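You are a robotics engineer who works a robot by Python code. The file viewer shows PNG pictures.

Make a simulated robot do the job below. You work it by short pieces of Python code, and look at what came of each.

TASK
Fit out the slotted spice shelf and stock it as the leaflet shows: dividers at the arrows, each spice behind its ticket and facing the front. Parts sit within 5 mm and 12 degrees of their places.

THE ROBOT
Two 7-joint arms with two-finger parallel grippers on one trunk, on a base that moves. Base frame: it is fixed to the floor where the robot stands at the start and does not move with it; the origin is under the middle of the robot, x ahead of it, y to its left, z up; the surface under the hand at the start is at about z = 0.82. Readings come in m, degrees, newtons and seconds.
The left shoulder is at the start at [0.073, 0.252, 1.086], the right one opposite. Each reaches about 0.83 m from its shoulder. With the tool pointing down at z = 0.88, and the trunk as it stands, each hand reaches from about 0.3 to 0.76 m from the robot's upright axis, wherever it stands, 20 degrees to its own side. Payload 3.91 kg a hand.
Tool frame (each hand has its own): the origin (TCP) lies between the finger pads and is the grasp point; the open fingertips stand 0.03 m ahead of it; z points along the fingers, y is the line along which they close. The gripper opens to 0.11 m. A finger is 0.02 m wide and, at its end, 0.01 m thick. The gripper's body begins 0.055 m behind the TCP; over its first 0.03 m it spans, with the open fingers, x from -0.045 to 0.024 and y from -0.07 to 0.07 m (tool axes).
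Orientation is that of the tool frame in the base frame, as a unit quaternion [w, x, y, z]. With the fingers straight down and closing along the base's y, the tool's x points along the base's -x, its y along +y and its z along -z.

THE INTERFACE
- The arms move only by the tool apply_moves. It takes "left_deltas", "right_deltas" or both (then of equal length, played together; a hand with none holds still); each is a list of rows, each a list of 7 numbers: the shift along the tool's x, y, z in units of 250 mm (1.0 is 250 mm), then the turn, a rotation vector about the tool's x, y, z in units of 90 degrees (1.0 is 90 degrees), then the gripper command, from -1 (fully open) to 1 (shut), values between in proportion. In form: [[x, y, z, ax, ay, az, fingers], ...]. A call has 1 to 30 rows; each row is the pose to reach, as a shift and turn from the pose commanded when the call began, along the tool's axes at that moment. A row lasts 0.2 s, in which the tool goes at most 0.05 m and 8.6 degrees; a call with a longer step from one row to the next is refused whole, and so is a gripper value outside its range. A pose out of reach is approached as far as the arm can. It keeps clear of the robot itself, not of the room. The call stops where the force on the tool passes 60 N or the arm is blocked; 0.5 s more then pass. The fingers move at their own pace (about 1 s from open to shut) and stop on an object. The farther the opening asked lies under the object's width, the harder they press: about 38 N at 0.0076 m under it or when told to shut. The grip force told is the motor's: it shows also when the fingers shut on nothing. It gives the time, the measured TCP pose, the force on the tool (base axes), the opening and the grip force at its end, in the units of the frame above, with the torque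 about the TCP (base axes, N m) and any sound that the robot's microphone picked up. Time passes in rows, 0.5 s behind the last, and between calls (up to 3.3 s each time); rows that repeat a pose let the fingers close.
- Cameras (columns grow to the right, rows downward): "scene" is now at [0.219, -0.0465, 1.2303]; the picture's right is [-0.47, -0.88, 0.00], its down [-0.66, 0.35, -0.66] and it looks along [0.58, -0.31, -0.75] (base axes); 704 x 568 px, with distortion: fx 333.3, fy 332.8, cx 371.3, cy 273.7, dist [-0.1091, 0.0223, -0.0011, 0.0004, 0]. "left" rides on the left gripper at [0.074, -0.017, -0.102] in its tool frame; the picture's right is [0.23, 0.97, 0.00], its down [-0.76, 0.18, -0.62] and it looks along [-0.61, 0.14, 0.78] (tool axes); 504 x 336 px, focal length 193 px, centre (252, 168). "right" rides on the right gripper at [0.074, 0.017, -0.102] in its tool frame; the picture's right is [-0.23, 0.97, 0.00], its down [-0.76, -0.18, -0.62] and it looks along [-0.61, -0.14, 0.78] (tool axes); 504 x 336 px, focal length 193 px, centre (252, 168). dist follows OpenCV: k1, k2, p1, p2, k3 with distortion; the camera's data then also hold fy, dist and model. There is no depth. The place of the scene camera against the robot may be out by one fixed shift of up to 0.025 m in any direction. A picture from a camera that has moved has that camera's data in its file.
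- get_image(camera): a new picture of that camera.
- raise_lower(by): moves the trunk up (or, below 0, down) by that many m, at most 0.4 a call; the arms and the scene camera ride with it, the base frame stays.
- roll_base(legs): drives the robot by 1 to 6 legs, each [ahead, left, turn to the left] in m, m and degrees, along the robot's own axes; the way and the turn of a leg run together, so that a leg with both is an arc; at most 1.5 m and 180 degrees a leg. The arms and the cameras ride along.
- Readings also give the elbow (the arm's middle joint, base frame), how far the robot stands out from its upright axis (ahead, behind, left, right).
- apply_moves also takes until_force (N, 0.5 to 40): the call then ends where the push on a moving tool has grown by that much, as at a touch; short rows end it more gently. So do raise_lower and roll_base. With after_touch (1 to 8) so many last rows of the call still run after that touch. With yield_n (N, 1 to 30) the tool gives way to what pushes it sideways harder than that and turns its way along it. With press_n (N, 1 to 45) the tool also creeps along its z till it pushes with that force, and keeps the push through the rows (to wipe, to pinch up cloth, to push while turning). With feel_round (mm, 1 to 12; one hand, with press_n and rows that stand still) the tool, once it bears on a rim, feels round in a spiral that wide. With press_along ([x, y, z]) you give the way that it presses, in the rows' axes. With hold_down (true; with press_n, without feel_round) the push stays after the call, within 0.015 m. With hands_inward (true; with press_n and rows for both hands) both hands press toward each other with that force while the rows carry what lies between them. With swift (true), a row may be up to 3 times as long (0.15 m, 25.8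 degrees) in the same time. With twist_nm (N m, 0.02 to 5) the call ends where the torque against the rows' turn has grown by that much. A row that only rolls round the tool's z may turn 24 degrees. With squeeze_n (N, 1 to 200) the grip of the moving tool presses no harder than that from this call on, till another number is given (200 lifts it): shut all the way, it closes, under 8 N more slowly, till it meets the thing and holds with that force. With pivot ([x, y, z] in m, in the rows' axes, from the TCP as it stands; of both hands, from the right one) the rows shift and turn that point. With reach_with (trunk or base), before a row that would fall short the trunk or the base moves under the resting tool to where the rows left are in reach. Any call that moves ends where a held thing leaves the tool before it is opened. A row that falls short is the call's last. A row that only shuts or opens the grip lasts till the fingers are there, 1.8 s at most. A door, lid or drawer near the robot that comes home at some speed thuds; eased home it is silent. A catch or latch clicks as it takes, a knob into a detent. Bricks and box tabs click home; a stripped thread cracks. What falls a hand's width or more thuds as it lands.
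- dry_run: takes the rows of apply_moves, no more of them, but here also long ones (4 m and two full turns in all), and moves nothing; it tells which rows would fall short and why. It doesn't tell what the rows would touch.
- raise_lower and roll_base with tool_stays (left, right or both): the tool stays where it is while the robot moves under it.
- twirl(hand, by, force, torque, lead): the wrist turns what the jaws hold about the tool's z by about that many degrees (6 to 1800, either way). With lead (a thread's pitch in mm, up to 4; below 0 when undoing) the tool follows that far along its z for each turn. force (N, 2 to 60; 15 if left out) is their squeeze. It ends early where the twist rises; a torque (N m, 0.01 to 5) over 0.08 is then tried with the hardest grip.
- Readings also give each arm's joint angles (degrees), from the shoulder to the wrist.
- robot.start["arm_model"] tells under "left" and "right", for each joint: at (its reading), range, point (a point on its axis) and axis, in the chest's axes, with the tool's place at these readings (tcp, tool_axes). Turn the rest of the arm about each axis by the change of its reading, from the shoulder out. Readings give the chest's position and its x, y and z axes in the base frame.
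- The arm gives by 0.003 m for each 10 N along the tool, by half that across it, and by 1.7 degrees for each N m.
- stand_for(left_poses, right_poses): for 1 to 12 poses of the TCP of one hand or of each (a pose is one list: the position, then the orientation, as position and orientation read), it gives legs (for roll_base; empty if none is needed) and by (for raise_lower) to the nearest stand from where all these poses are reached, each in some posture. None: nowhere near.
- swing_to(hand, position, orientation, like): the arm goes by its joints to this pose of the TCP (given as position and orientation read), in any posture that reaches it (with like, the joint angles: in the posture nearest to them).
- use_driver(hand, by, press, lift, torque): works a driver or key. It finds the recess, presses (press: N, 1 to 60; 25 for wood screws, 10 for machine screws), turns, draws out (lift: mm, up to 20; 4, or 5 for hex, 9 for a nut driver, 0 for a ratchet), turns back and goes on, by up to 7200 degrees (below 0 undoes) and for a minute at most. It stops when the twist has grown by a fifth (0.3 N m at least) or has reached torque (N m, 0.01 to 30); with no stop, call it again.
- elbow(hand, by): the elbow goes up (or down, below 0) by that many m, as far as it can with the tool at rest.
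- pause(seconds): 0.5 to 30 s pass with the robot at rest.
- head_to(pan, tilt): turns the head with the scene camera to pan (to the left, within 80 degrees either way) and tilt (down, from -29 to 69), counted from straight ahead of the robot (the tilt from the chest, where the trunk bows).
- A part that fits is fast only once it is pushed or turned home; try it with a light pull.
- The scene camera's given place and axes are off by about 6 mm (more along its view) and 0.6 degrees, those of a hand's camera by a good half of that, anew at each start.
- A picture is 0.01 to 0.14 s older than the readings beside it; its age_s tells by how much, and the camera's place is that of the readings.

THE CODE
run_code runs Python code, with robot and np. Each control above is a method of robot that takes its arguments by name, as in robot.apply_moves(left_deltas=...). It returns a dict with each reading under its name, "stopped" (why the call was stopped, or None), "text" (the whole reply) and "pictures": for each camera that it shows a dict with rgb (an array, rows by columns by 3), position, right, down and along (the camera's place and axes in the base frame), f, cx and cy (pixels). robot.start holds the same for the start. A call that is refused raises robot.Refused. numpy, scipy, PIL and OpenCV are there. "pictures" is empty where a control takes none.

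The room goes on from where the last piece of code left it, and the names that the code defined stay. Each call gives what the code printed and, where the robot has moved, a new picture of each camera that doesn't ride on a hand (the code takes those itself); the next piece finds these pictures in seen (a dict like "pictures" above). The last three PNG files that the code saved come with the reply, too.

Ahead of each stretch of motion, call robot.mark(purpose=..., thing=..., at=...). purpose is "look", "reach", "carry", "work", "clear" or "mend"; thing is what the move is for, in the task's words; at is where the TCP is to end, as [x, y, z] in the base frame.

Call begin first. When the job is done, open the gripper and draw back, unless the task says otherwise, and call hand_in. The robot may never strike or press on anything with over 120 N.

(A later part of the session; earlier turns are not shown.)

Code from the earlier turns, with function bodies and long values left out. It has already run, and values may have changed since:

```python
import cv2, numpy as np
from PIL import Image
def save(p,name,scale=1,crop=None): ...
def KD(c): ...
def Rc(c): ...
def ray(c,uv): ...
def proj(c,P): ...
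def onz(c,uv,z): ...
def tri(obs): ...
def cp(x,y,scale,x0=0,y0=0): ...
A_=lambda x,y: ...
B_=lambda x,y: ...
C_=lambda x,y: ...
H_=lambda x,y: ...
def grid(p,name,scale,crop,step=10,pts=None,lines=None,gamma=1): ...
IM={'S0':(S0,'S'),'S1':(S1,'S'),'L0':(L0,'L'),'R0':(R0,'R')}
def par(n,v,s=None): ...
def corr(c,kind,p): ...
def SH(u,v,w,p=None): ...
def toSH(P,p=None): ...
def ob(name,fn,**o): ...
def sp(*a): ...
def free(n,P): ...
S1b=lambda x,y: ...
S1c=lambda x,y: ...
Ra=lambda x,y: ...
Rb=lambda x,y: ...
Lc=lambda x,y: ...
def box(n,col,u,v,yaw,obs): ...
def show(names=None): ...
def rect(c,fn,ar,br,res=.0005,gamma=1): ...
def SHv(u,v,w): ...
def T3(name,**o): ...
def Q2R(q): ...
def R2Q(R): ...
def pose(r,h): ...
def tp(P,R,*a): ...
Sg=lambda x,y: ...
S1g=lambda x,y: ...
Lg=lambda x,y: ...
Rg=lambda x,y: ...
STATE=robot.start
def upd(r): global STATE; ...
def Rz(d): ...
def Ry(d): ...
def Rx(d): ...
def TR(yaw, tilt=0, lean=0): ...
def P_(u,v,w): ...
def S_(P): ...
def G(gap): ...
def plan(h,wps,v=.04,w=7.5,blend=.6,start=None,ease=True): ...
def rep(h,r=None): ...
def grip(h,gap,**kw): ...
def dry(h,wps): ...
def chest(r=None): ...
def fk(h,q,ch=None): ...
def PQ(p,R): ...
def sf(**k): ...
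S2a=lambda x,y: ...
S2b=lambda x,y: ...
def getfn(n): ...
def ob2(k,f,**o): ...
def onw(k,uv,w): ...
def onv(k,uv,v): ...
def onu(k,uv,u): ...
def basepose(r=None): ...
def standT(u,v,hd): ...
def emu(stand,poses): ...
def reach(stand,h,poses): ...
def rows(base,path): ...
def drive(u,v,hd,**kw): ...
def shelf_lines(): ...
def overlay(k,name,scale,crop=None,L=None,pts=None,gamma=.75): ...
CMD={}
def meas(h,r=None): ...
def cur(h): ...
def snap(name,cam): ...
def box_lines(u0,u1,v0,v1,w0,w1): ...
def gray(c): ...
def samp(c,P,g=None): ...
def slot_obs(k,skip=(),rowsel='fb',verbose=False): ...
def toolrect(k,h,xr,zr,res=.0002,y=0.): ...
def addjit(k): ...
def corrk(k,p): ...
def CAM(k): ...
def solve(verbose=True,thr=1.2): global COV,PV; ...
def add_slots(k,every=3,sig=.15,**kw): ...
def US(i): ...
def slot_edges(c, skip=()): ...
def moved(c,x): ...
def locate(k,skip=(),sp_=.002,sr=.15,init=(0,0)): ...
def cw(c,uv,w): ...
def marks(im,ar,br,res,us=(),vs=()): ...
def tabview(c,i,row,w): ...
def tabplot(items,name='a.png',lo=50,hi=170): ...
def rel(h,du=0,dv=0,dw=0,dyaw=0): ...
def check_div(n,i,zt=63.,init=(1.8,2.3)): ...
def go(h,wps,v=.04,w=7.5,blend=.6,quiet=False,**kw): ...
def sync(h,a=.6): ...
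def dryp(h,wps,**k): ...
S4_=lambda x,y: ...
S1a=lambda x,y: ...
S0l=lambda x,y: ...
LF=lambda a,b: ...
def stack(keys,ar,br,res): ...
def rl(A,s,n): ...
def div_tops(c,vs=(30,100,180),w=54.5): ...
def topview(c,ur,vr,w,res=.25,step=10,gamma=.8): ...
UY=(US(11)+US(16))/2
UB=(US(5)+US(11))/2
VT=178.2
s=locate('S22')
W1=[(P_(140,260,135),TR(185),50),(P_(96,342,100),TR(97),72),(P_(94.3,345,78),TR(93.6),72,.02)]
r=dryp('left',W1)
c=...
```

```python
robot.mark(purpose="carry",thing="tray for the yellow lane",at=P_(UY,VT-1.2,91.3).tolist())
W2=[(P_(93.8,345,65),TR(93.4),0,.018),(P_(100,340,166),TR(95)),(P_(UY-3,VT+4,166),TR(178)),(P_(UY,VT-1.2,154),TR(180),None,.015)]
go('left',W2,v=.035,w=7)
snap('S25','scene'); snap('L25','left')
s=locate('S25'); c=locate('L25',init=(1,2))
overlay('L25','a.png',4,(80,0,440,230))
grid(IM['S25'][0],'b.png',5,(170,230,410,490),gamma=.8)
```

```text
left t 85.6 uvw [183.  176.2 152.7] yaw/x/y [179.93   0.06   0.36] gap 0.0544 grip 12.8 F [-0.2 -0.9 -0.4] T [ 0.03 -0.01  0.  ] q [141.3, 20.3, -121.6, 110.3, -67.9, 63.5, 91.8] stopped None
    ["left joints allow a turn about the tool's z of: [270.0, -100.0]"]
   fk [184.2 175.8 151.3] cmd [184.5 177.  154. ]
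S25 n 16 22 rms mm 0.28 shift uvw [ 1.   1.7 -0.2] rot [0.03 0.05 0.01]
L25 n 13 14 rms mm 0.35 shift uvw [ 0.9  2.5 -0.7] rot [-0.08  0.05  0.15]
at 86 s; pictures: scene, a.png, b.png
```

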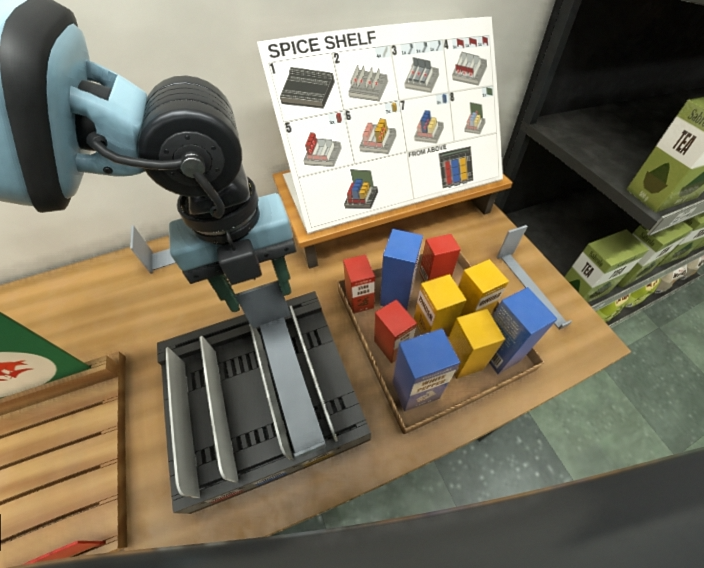

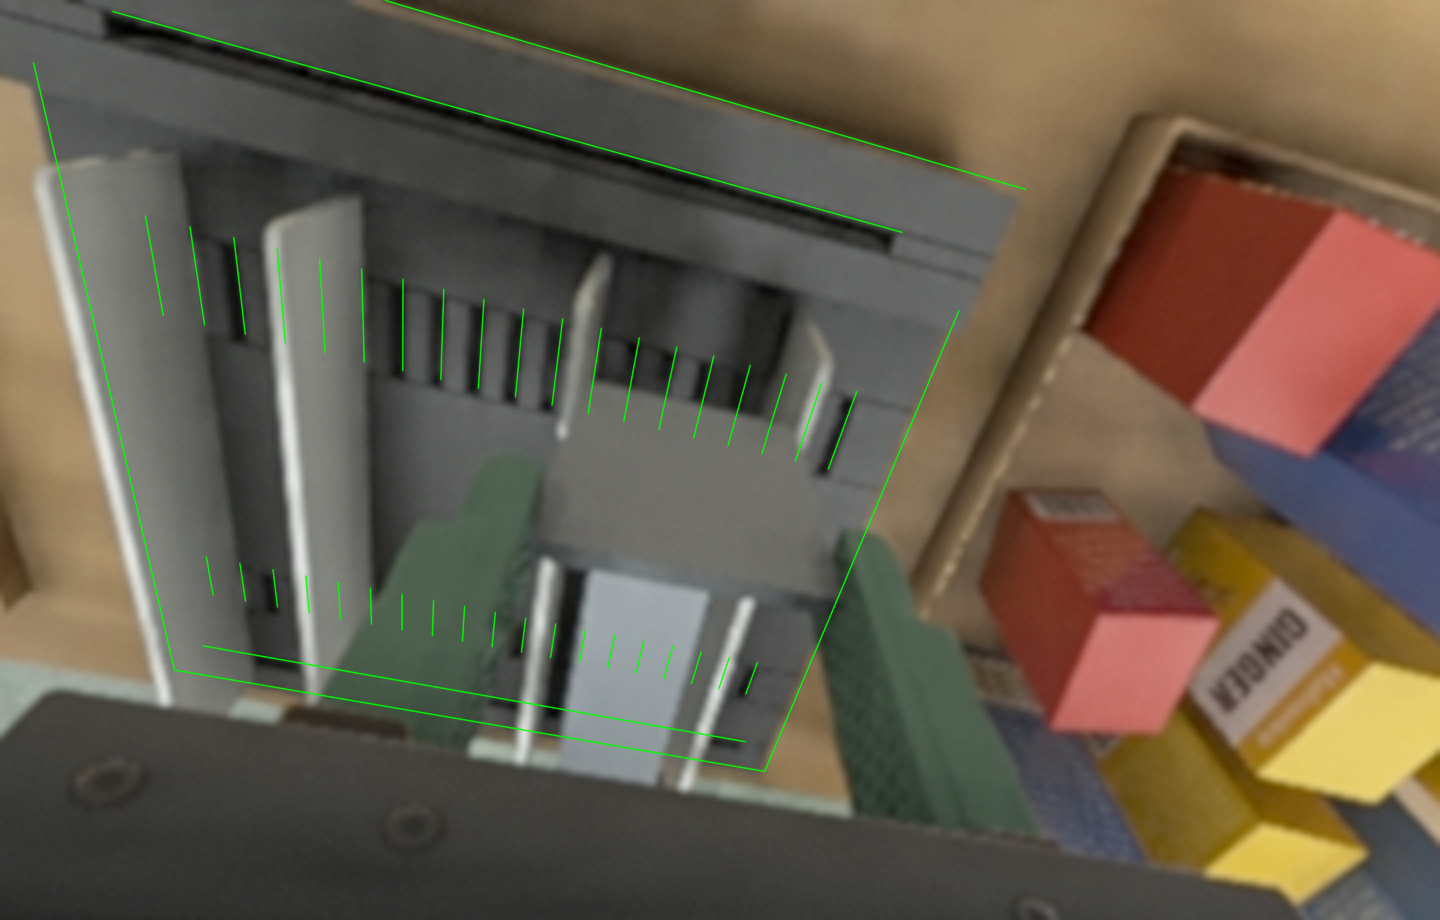

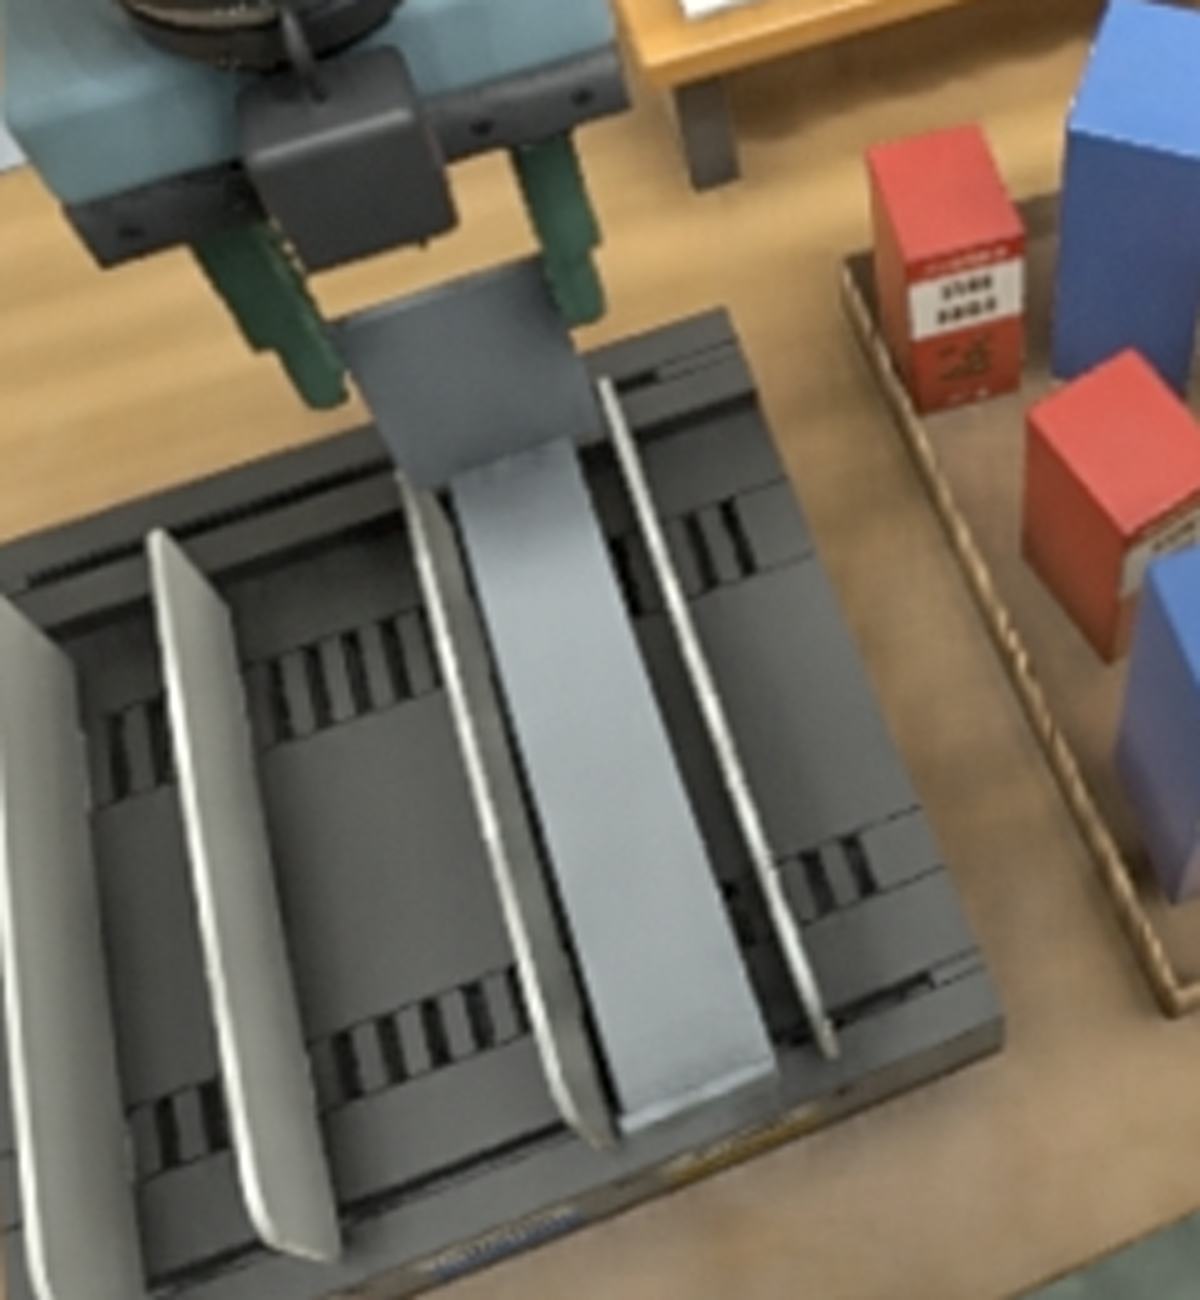

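```python
def lane_view(c,u0,w,vr=(150,205),hw=42,res=.1,lo=40,hi=220):
    im=topview(c,(u0-hw,u0+hw),vr,w,res,10,1).astype(float); g=np.clip((im-lo)/(hi-lo),0,1)**.8*255
    return g.astype(np.uint8)
div_tops(s,vs=(30,100,160)); 
a=np.hstack([lane_view(c,UY,59,res=.12,lo=50,hi=180),lane_view(s,UY,59,res=.12,lo=30,hi=180)])
b=np.hstack([lane_view(c,UY,56,(0,55),res=.12),lane_view(s,UY,56,(-20,35),res=.12)])
Image.fromarray(np.vstack([a,b])).save('a.png')
print(S_(c['position']))
```

```text
divider 1 top offset [-0.6, -0.3, 0.1]
divider 5 top offset [0.5, 0.5, 0.6]
divider 11 top offset [-0.5, -0.5, nan]
divider 16 top offset [0.4, 0.4, 0.5]
[168.4 250.2 254.7]
at 86 s; pictures: a.png
```

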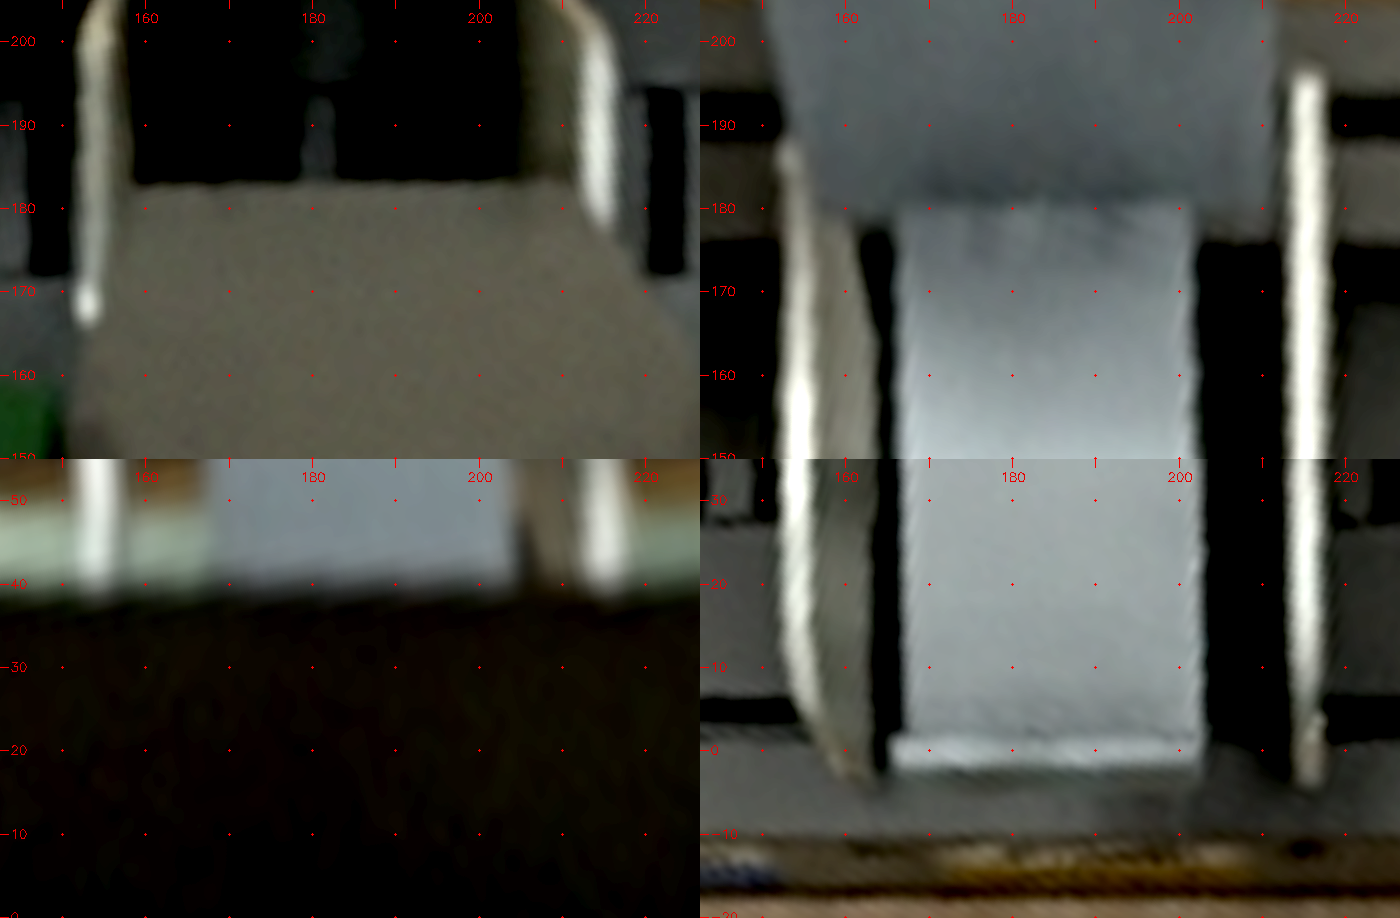

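```python
sync('left')
go('left',[(*rel('left',.2,-.2,-11),None,.003),(*rel('left',.2,-.2,-54),None,.005),(*rel('left',.2,-.2,-65),None,.002)],until_force=4)
snap('S26','scene'); snap('L26','left')
s=locate('S26')
Image.fromarray(topview(s,(130,240),(-30,215),2,.22)).save('a.png')
grid(IM['L26'][0],'b.png',4,(80,0,440,230),gamma=.7)
```

```text
ended short by [ 1.2 -1.2  4.7]
left t 89.7 uvw [185.2 175.3  92.5] yaw/x/y [179.81  -0.06   0.34] gap 0.0544 grip 12.7 F [ 0.1  0.  -0.5] T [-0.    0.06  0.02] q [135.4, 18.1, -125.3, 110.0, -74.8, 58.1, 95.1] stopped stopped in row 18 (left hand): the force on the tool changed by as much as was asked; the commanded pose now lies on the row's line, as far along as the tool got
    ["left joints allow a turn about the tool's z of: [270.0, -90.0]", "stopped in row 18 (left hand): the force on the tool changed by as much as was asked; the commanded pose now lies on the row's line, as far along as the tool got"]
   fk [185.6 174.7  92.5] cmd [184.2 176.2  92.5]
S26 n 16 22 rms mm 0.3 shift uvw [1.  1.9 0. ] rot [0.04 0.08 0.02]
at 90 s; pictures: scene, a.png, b.png
```

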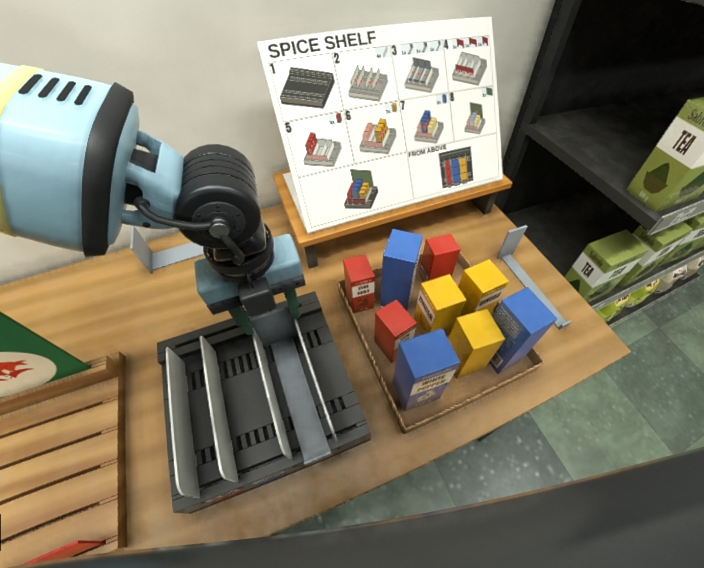

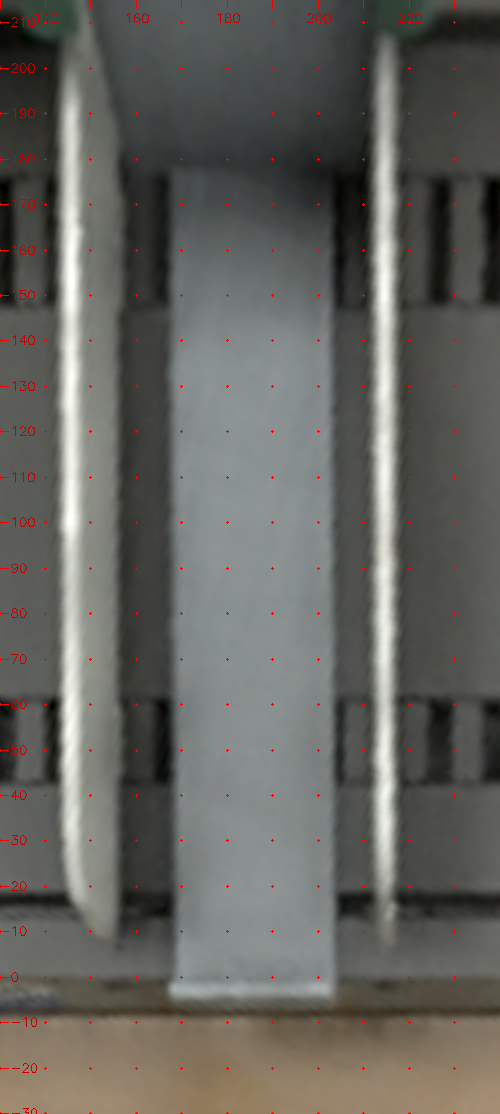

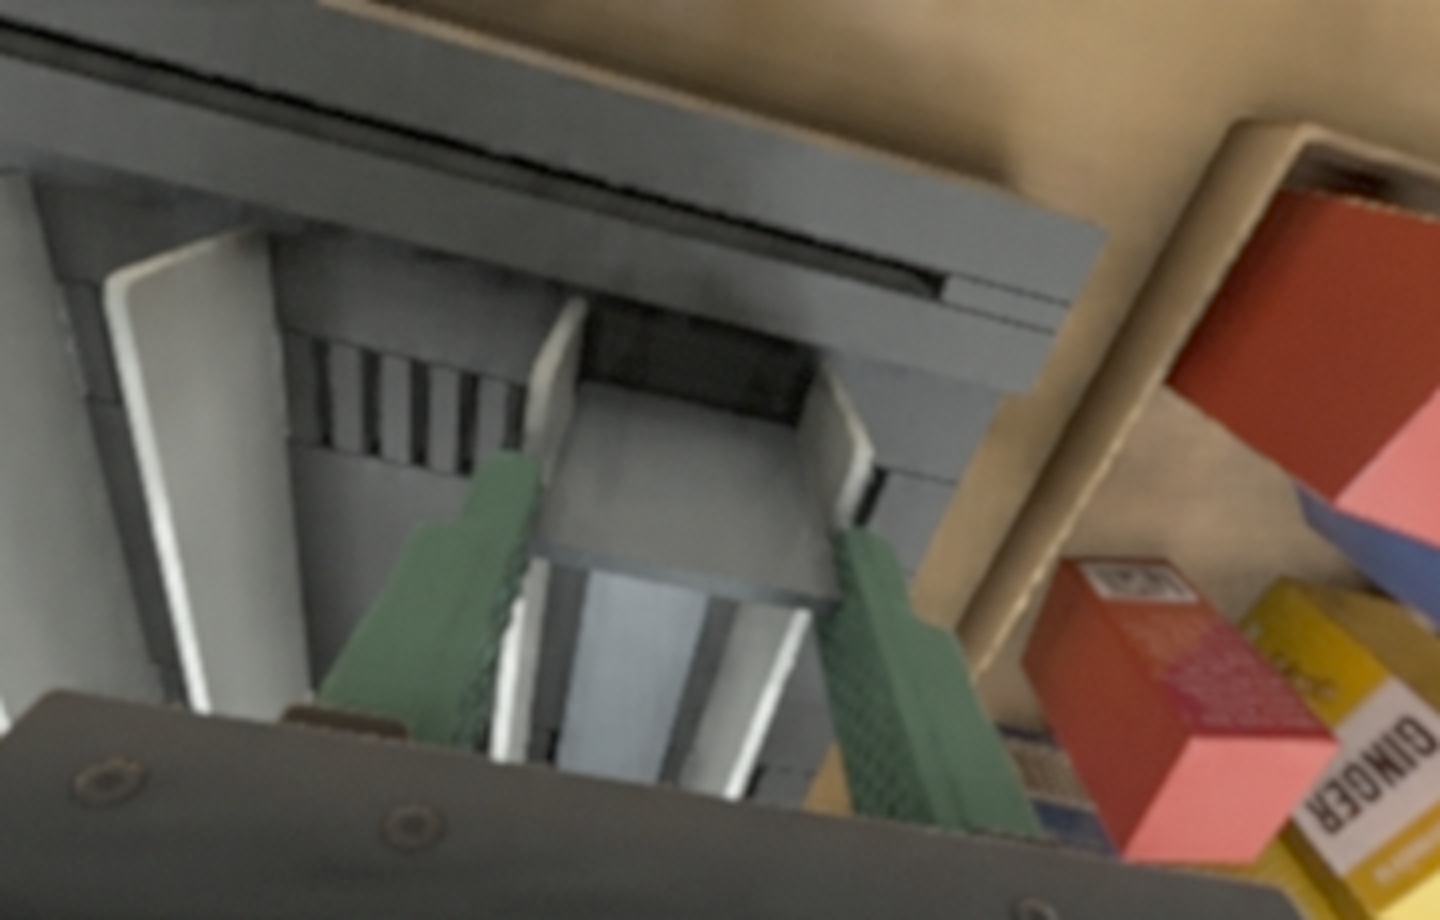

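```python
robot.mark(purpose="clear",thing="tray for the yellow lane",at=P_(150,230,135).tolist())
grip('left',72)
go('left',[(*rel('left',0,0,30),74),(P_(110,260,135),TR(215),78)],quiet=True)
robot.mark(purpose="reach",thing="tray for the blue lane",at=P_(-35.5,487,44).tolist())
r=drive(160,-228,-18); CMD.clear(); rep('left')
snap('S27','scene'); snap('L27','left')
s=locate('S27'); c=CAM('L24')
print('wall foot',[cw(c,cp(*x,3),-47.3) for x in [(8,70),(100,310),(195,535)]],[cw(CAM('L23'),cp(*x,3),-47.3) for x in [(92,5),(170,255),(243,492)]])
Image.fromarray(np.vstack([topview(CAM('L23'),(-60,180),(430,570),-45.3,.2),topview(s,(-60,180),(430,570),-45.3,.2)])).save('a.png')
print('TB top',cw(CAM('L24'),cp(103,634,3),31),cw(CAM('L23'),cp(187,560,3),31))
```

```text
left t 90.3 uvw [185.2 175.3  92.5] yaw/x/y [179.81  -0.06   0.34] gap 0.0713 grip 0.0 F [ 0.4 -0.1  0.2] T [-0.    0.01  0.02] q [135.4, 18.1, -125.3, 110.0, -74.8, 58.1, 95.1] stopped None
    ["left joints allow a turn about the tool's z of: [270.0, -90.0]"]
leg [ 0.028  -0.0011] -3.0262649238401162 at [ 158.6 -225.6] -17.873735076159882 None [0.545, 0.28, 0.479, 0.625]
left t 93.6 uvw [145.8 288.5 137.4] yaw/x/y [-148.22   -0.21    0.14] gap 0.0777 grip 0.0 F [-1.   0.5  0.1] T [-0.01  0.03  0.  ] q [138.0, 30.8, -126.5, 102.5, -69.8, 65.7, 109.5] stopped None
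S27 n 13 18 rms mm 0.29 shift uvw [ 0.6  1.7 -0.7] rot [-0.02  0.02  0.  ]
wall foot [array([ 97.1, 558.1, -47.3]), array([ 28.6, 559.8, -47.3]), array([-77.7, 558.6, -47.3])] [array([113.1, 558.3, -47.3]), array([ 38.8, 558.9, -47.3]), array([-78.7, 560.1, -47.3])]
TB top [-36.5 520.4  31. ] [-36.  520.5  31. ]
at 94 s; pictures: scene, a.png
```

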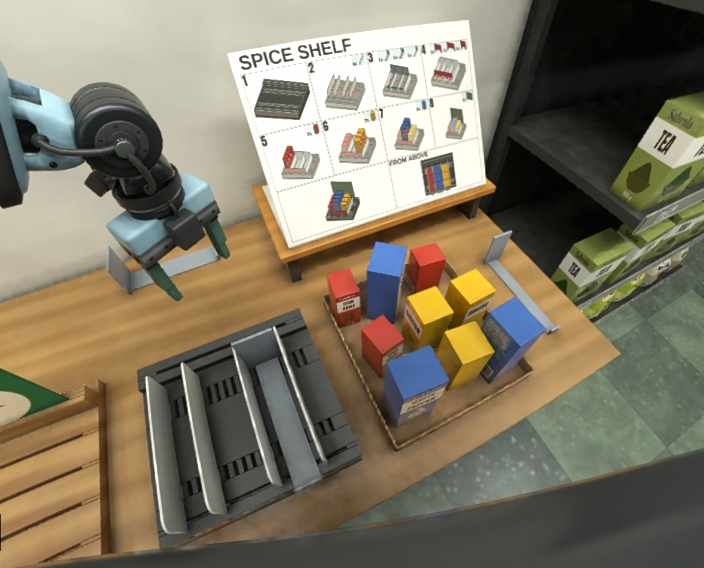

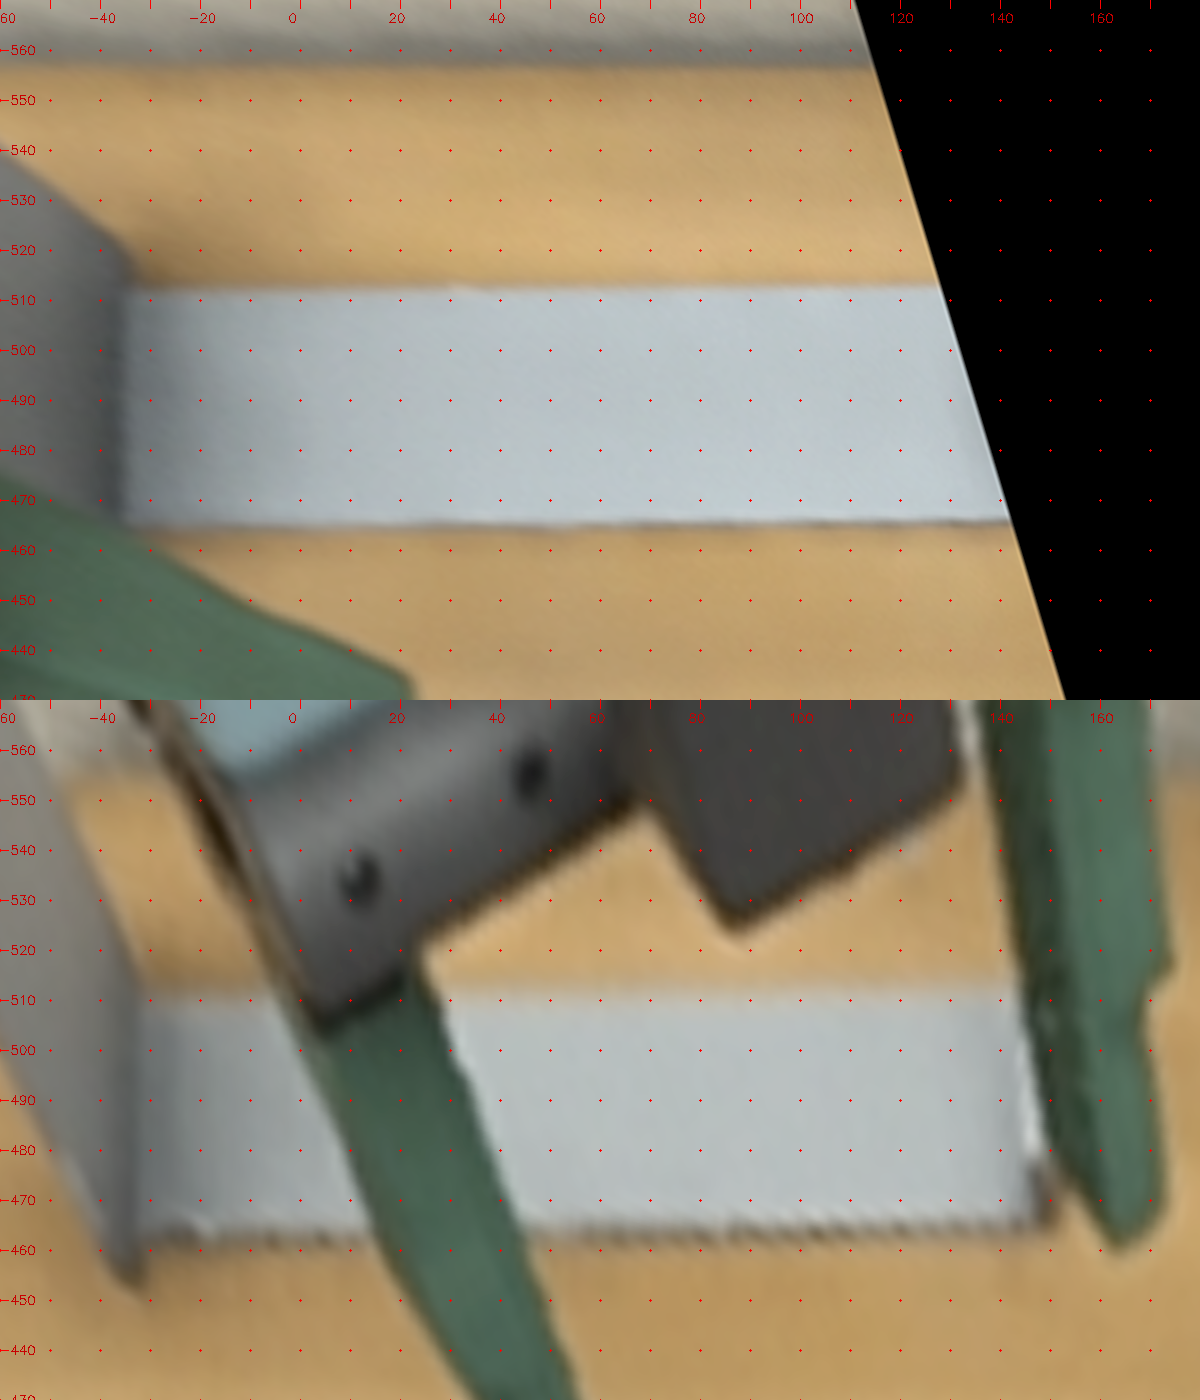

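```python
W1=[(P_(50,385,125),TR(255),84),(P_(-28,470,105),TR(270),84),(P_(-36,488,80),TR(270.3),84,.018)]
r=dryp('left',W1+[(P_(-36,488,44),TR(270.3),80)])
def arm_clear(h,pts):
    q=fk(h,STATE[h+'_joint angles'])[2]; out=[]
    for a,b in((1,3),(3,5)):
        L=np.linspace(q[a],q[b],40); out.append(round(float(np.linalg.norm(L[:,None]-np.array(pts)[None],axis=2).min()*1000)))
    return out
SIGN=[P_(u,241,174) for u in range(-312,-108,4)]
if 'every row' in r['text']:
    go('left',W1,v=.035)
    print('elbow',S_(STATE['left_elbow']),'axis-to-sign',arm_clear('left',SIGN))
    snap('S28','scene'); snap('L28','left'); c=CAM('L28')
    grid(IM['L28'][0],'a.png',3,(0,0,504,240))
    Image.fromarray(np.hstack([topview(c,(-60,-10),(448,528),31,.12),topview(c,(-70,150),(428,548),-45.3,.18)[:667]])).save('b.png')
```

```text
13 rows: every row is in reach
left t 96.5 uvw [-35.3 487.9  79.5] yaw/x/y [-89.88   0.03  -0.16] gap 0.084 grip 0.1 F [-0.2  0.3  0.1] T [ 0.   -0.01  0.  ] q [119.5, 38.2, -122.2, 54.9, -68.0, 72.9, 119.6] stopped None
    ["left joints allow a turn about the tool's z of: [290.0, -50.0]"]
   fk [-35.4 487.9  80.8] cmd [-36. 488.  80.]
elbow [-157.1  216.3  350.7] axis-to-sign [178, 163]
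at 96 s; pictures: scene, a.png, b.png
```

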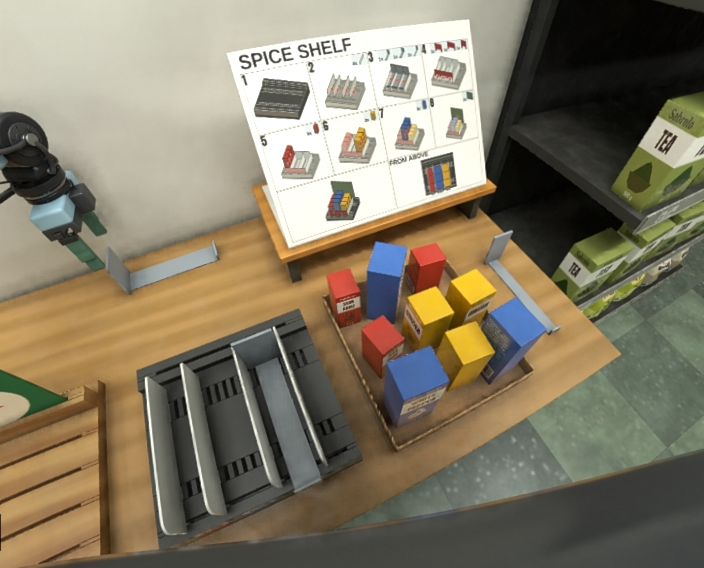

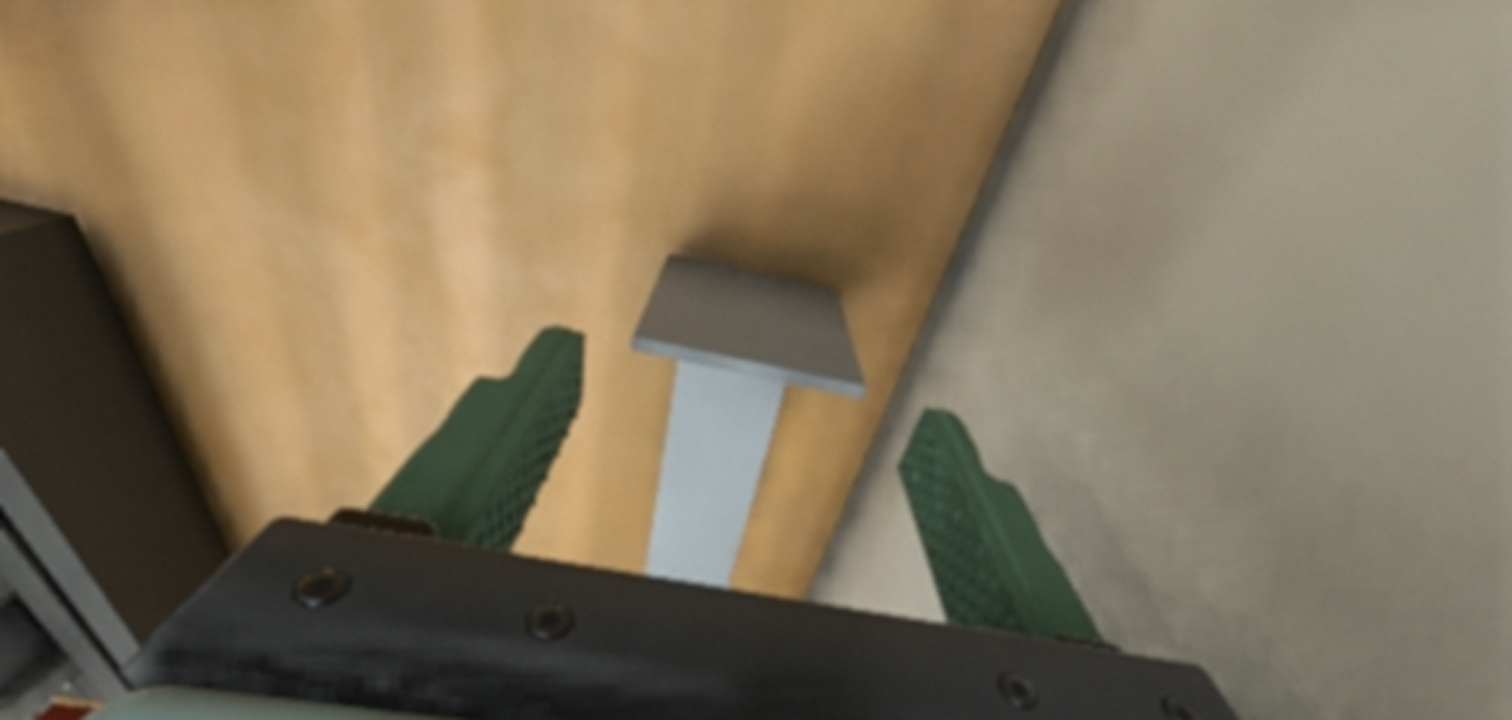

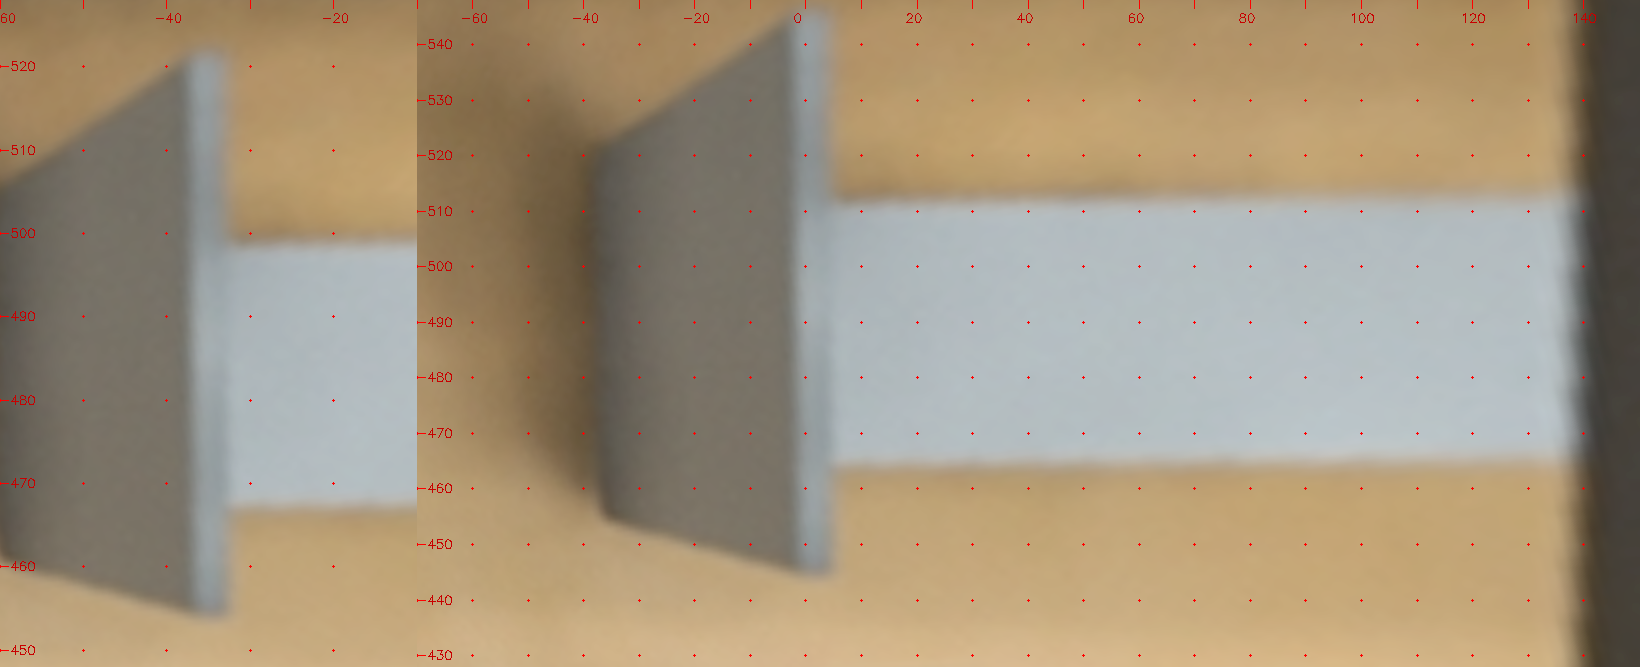

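```python
sync('left')
go('left',[(P_(-35.2,488,44),TR(270.5),77)],v=.016)
r=grip('left',0,squeeze_n=22); gTB=S_(meas('left')[0])
if .064<r['left_finger_gap']<.069:
    snap('L29','left')
    robot.mark(purpose="carry",thing="tray for the blue lane",at=P_(UB,VT,91.3).tolist())
    W2=[(P_(-35.2,487,66),TR(270.5),0,.018),(P_(-20,430,185),TR(266)),(P_(70,280,198),TR(215)),(P_(UB-2,VT+6,185),TR(181)),(P_(UB,VT-.5,155),TR(180),None,.015)]
    go('left',W2,v=.035,w=7)
    snap('S30','scene'); snap('L30','left')
    s=locate('S30'); c=locate('L30',init=(1,2))
    overlay('L30','b.png',4,(80,0,440,230))
    a=np.hstack([lane_view(c,UB,61,res=.12,lo=50,hi=180),lane_view(s,UB,61,res=.12,lo=30,hi=180)])
    b=np.hstack([lane_view(c,UB,58,(20,75),res=.12),lane_view(s,UB,58,(-20,35),res=.12)])
    Image.fromarray(np.vstack([a,b])).save('a.png'); print(S_(c['position'])); div_tops(s,vs=(30,100,160))
```

```text
left t 97.6 uvw [-34.1 489.4  42.8] yaw/x/y [-89.31  -0.13  -0.19] gap 0.0768 grip 0.0 F [-0.7  0.4 -0.3] T [-0.02  0.02 -0.02] q [115.1, 36.9, -121.9, 52.3, -68.2, 69.8, 119.1] stopped None
    ["left joints allow a turn about the tool's z of: [290.0, -60.0]"]
   fk [-34.6 488.8  43.7] cmd [-35.2 488.   44. ]
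left t 98.7 uvw [-34.3 489.4  43.1] yaw/x/y [-89.31  -0.13  -0.19] gap 0.0665 grip 22.2 F [-0.9 -0.6 -0.2] T [-0.02 -0.01  0.  ] q [115.1, 36.9, -121.9, 52.3, -68.1, 69.8, 119.1] stopped None
    ["left joints allow a turn about the tool's z of: [290.0, -60.0]"]
left t 103.3 uvw [118.5 179.1 153.7] yaw/x/y [179.93   0.     0.  ] gap 0.0665 grip 22.2 F [-0.3  0.1  0. ] T [-0.01  0.01 -0.01] q [137.4, 40.8, -115.6, 127.3, -78.1, 72.3, 98.2] stopped None
    ["left joints allow a turn about the tool's z of: [270.0, -80.0]"]
   fk [118.7 179.6 153.8] cmd [118.1 177.7 155. ]
S30 n 4 6 rms mm 0.23 shift uvw [ 0.6  1.3 -0.8] rot [-0.03 -0.01 -0.02]
L30 n 5 5 rms mm 0.95 shift uvw [1.2 2.2 1. ] rot [-0.17  0.01 -0.12]
[102.9 251.7 258.6]
divider 1 top offset [-0.3, -0.0, 0.2]
divider 5 top offset [0.6, 0.6, 0.8]
divider 11 top offset [-0.3, -0.3, nan]
divider 16 top offset [0.3, 0.4, 0.5]
at 103 s; pictures: scene, b.png, a.png
```

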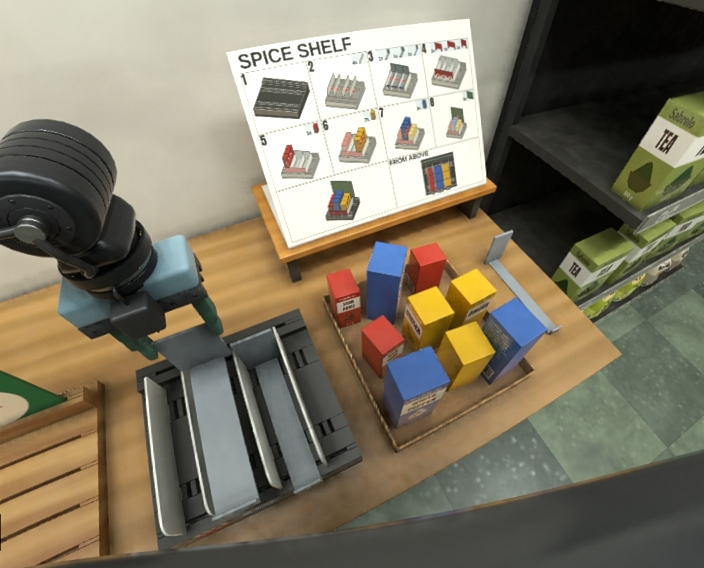

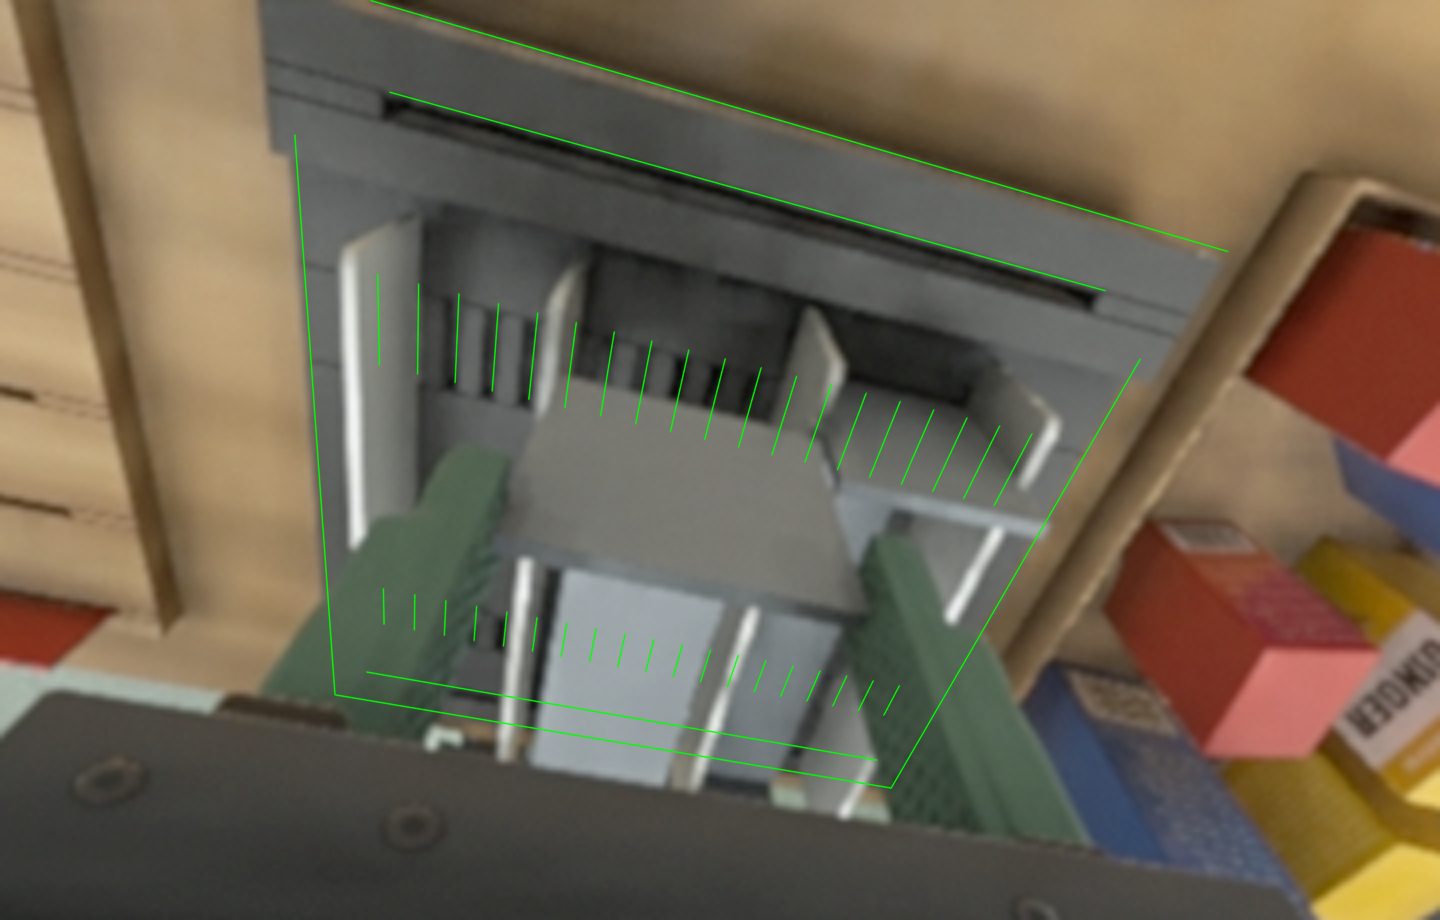

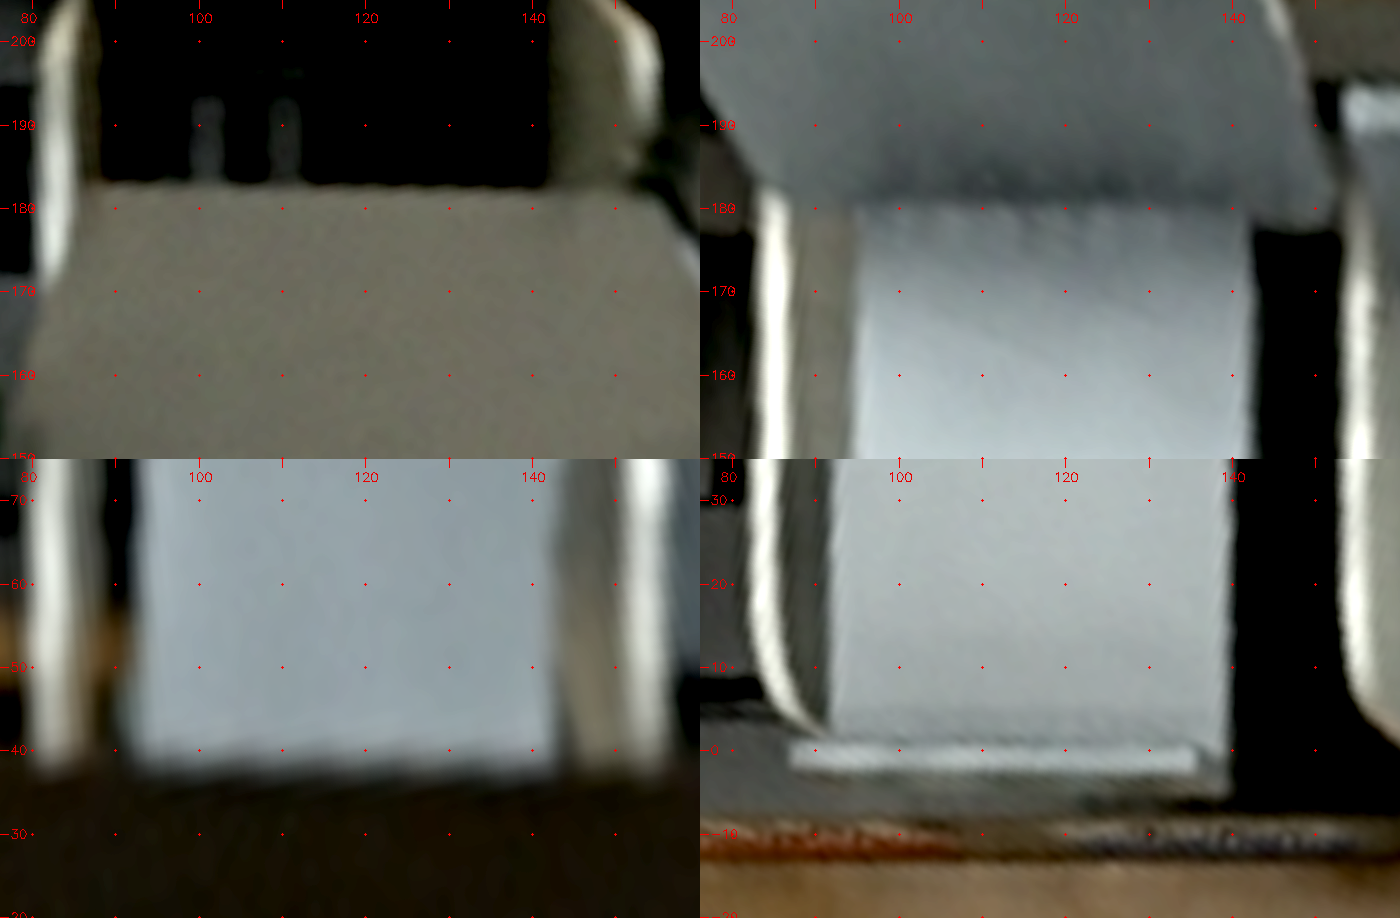

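```python
sync('left')
d=(-1.2,-17.8)
go('left',[(*rel('left',*d,-3,1.0),None,.01),(*rel('left',*d,-14,1.0),None,.003),(*rel('left',*d,-56,1.0),None,.005),(*rel('left',*d,-67,1.0),None,.002)],until_force=4)
snap('S31','scene'); snap('L31','left')
s=locate('S31')
Image.fromarray(topview(s,(60,240),(-40,215),2,.22)).save('a.png')
grid(IM['L31'][0],'b.png',4,(80,0,440,230),gamma=.7)
```

```text
ended short by [ 1.1 -0.7  6.1]
left t 107.8 uvw [117.9 159.6  93.5] yaw/x/y [-179.02   -0.23   -0.04] gap 0.0665 grip 22.3 F [-0.1  0.1  0.8] T [-0.1   0.03 -0.02] q [129.1, 38.5, -120.0, 129.4, -89.3, 67.0, 105.8] stopped stopped in row 19 (left hand): the force on the tool changed by as much as was asked; the commanded pose now lies on the row's line, as far along as the tool got
    ["left joints allow a turn about the tool's z of: [270.0, -60.0]", "stopped in row 19 (left hand): the force on the tool changed by as much as was asked; the commanded pose now lies on the row's line, as far along as the tool got"]
   fk [118.6 160.8  93.2] cmd [117.2 160.9  93.4]
S31 n 3 4 rms mm 0.27 shift uvw [ 0.3  1.3 -0.6] rot [-0.02 -0.01 -0.06]
at 108 s; pictures: scene, a.png, b.png
```

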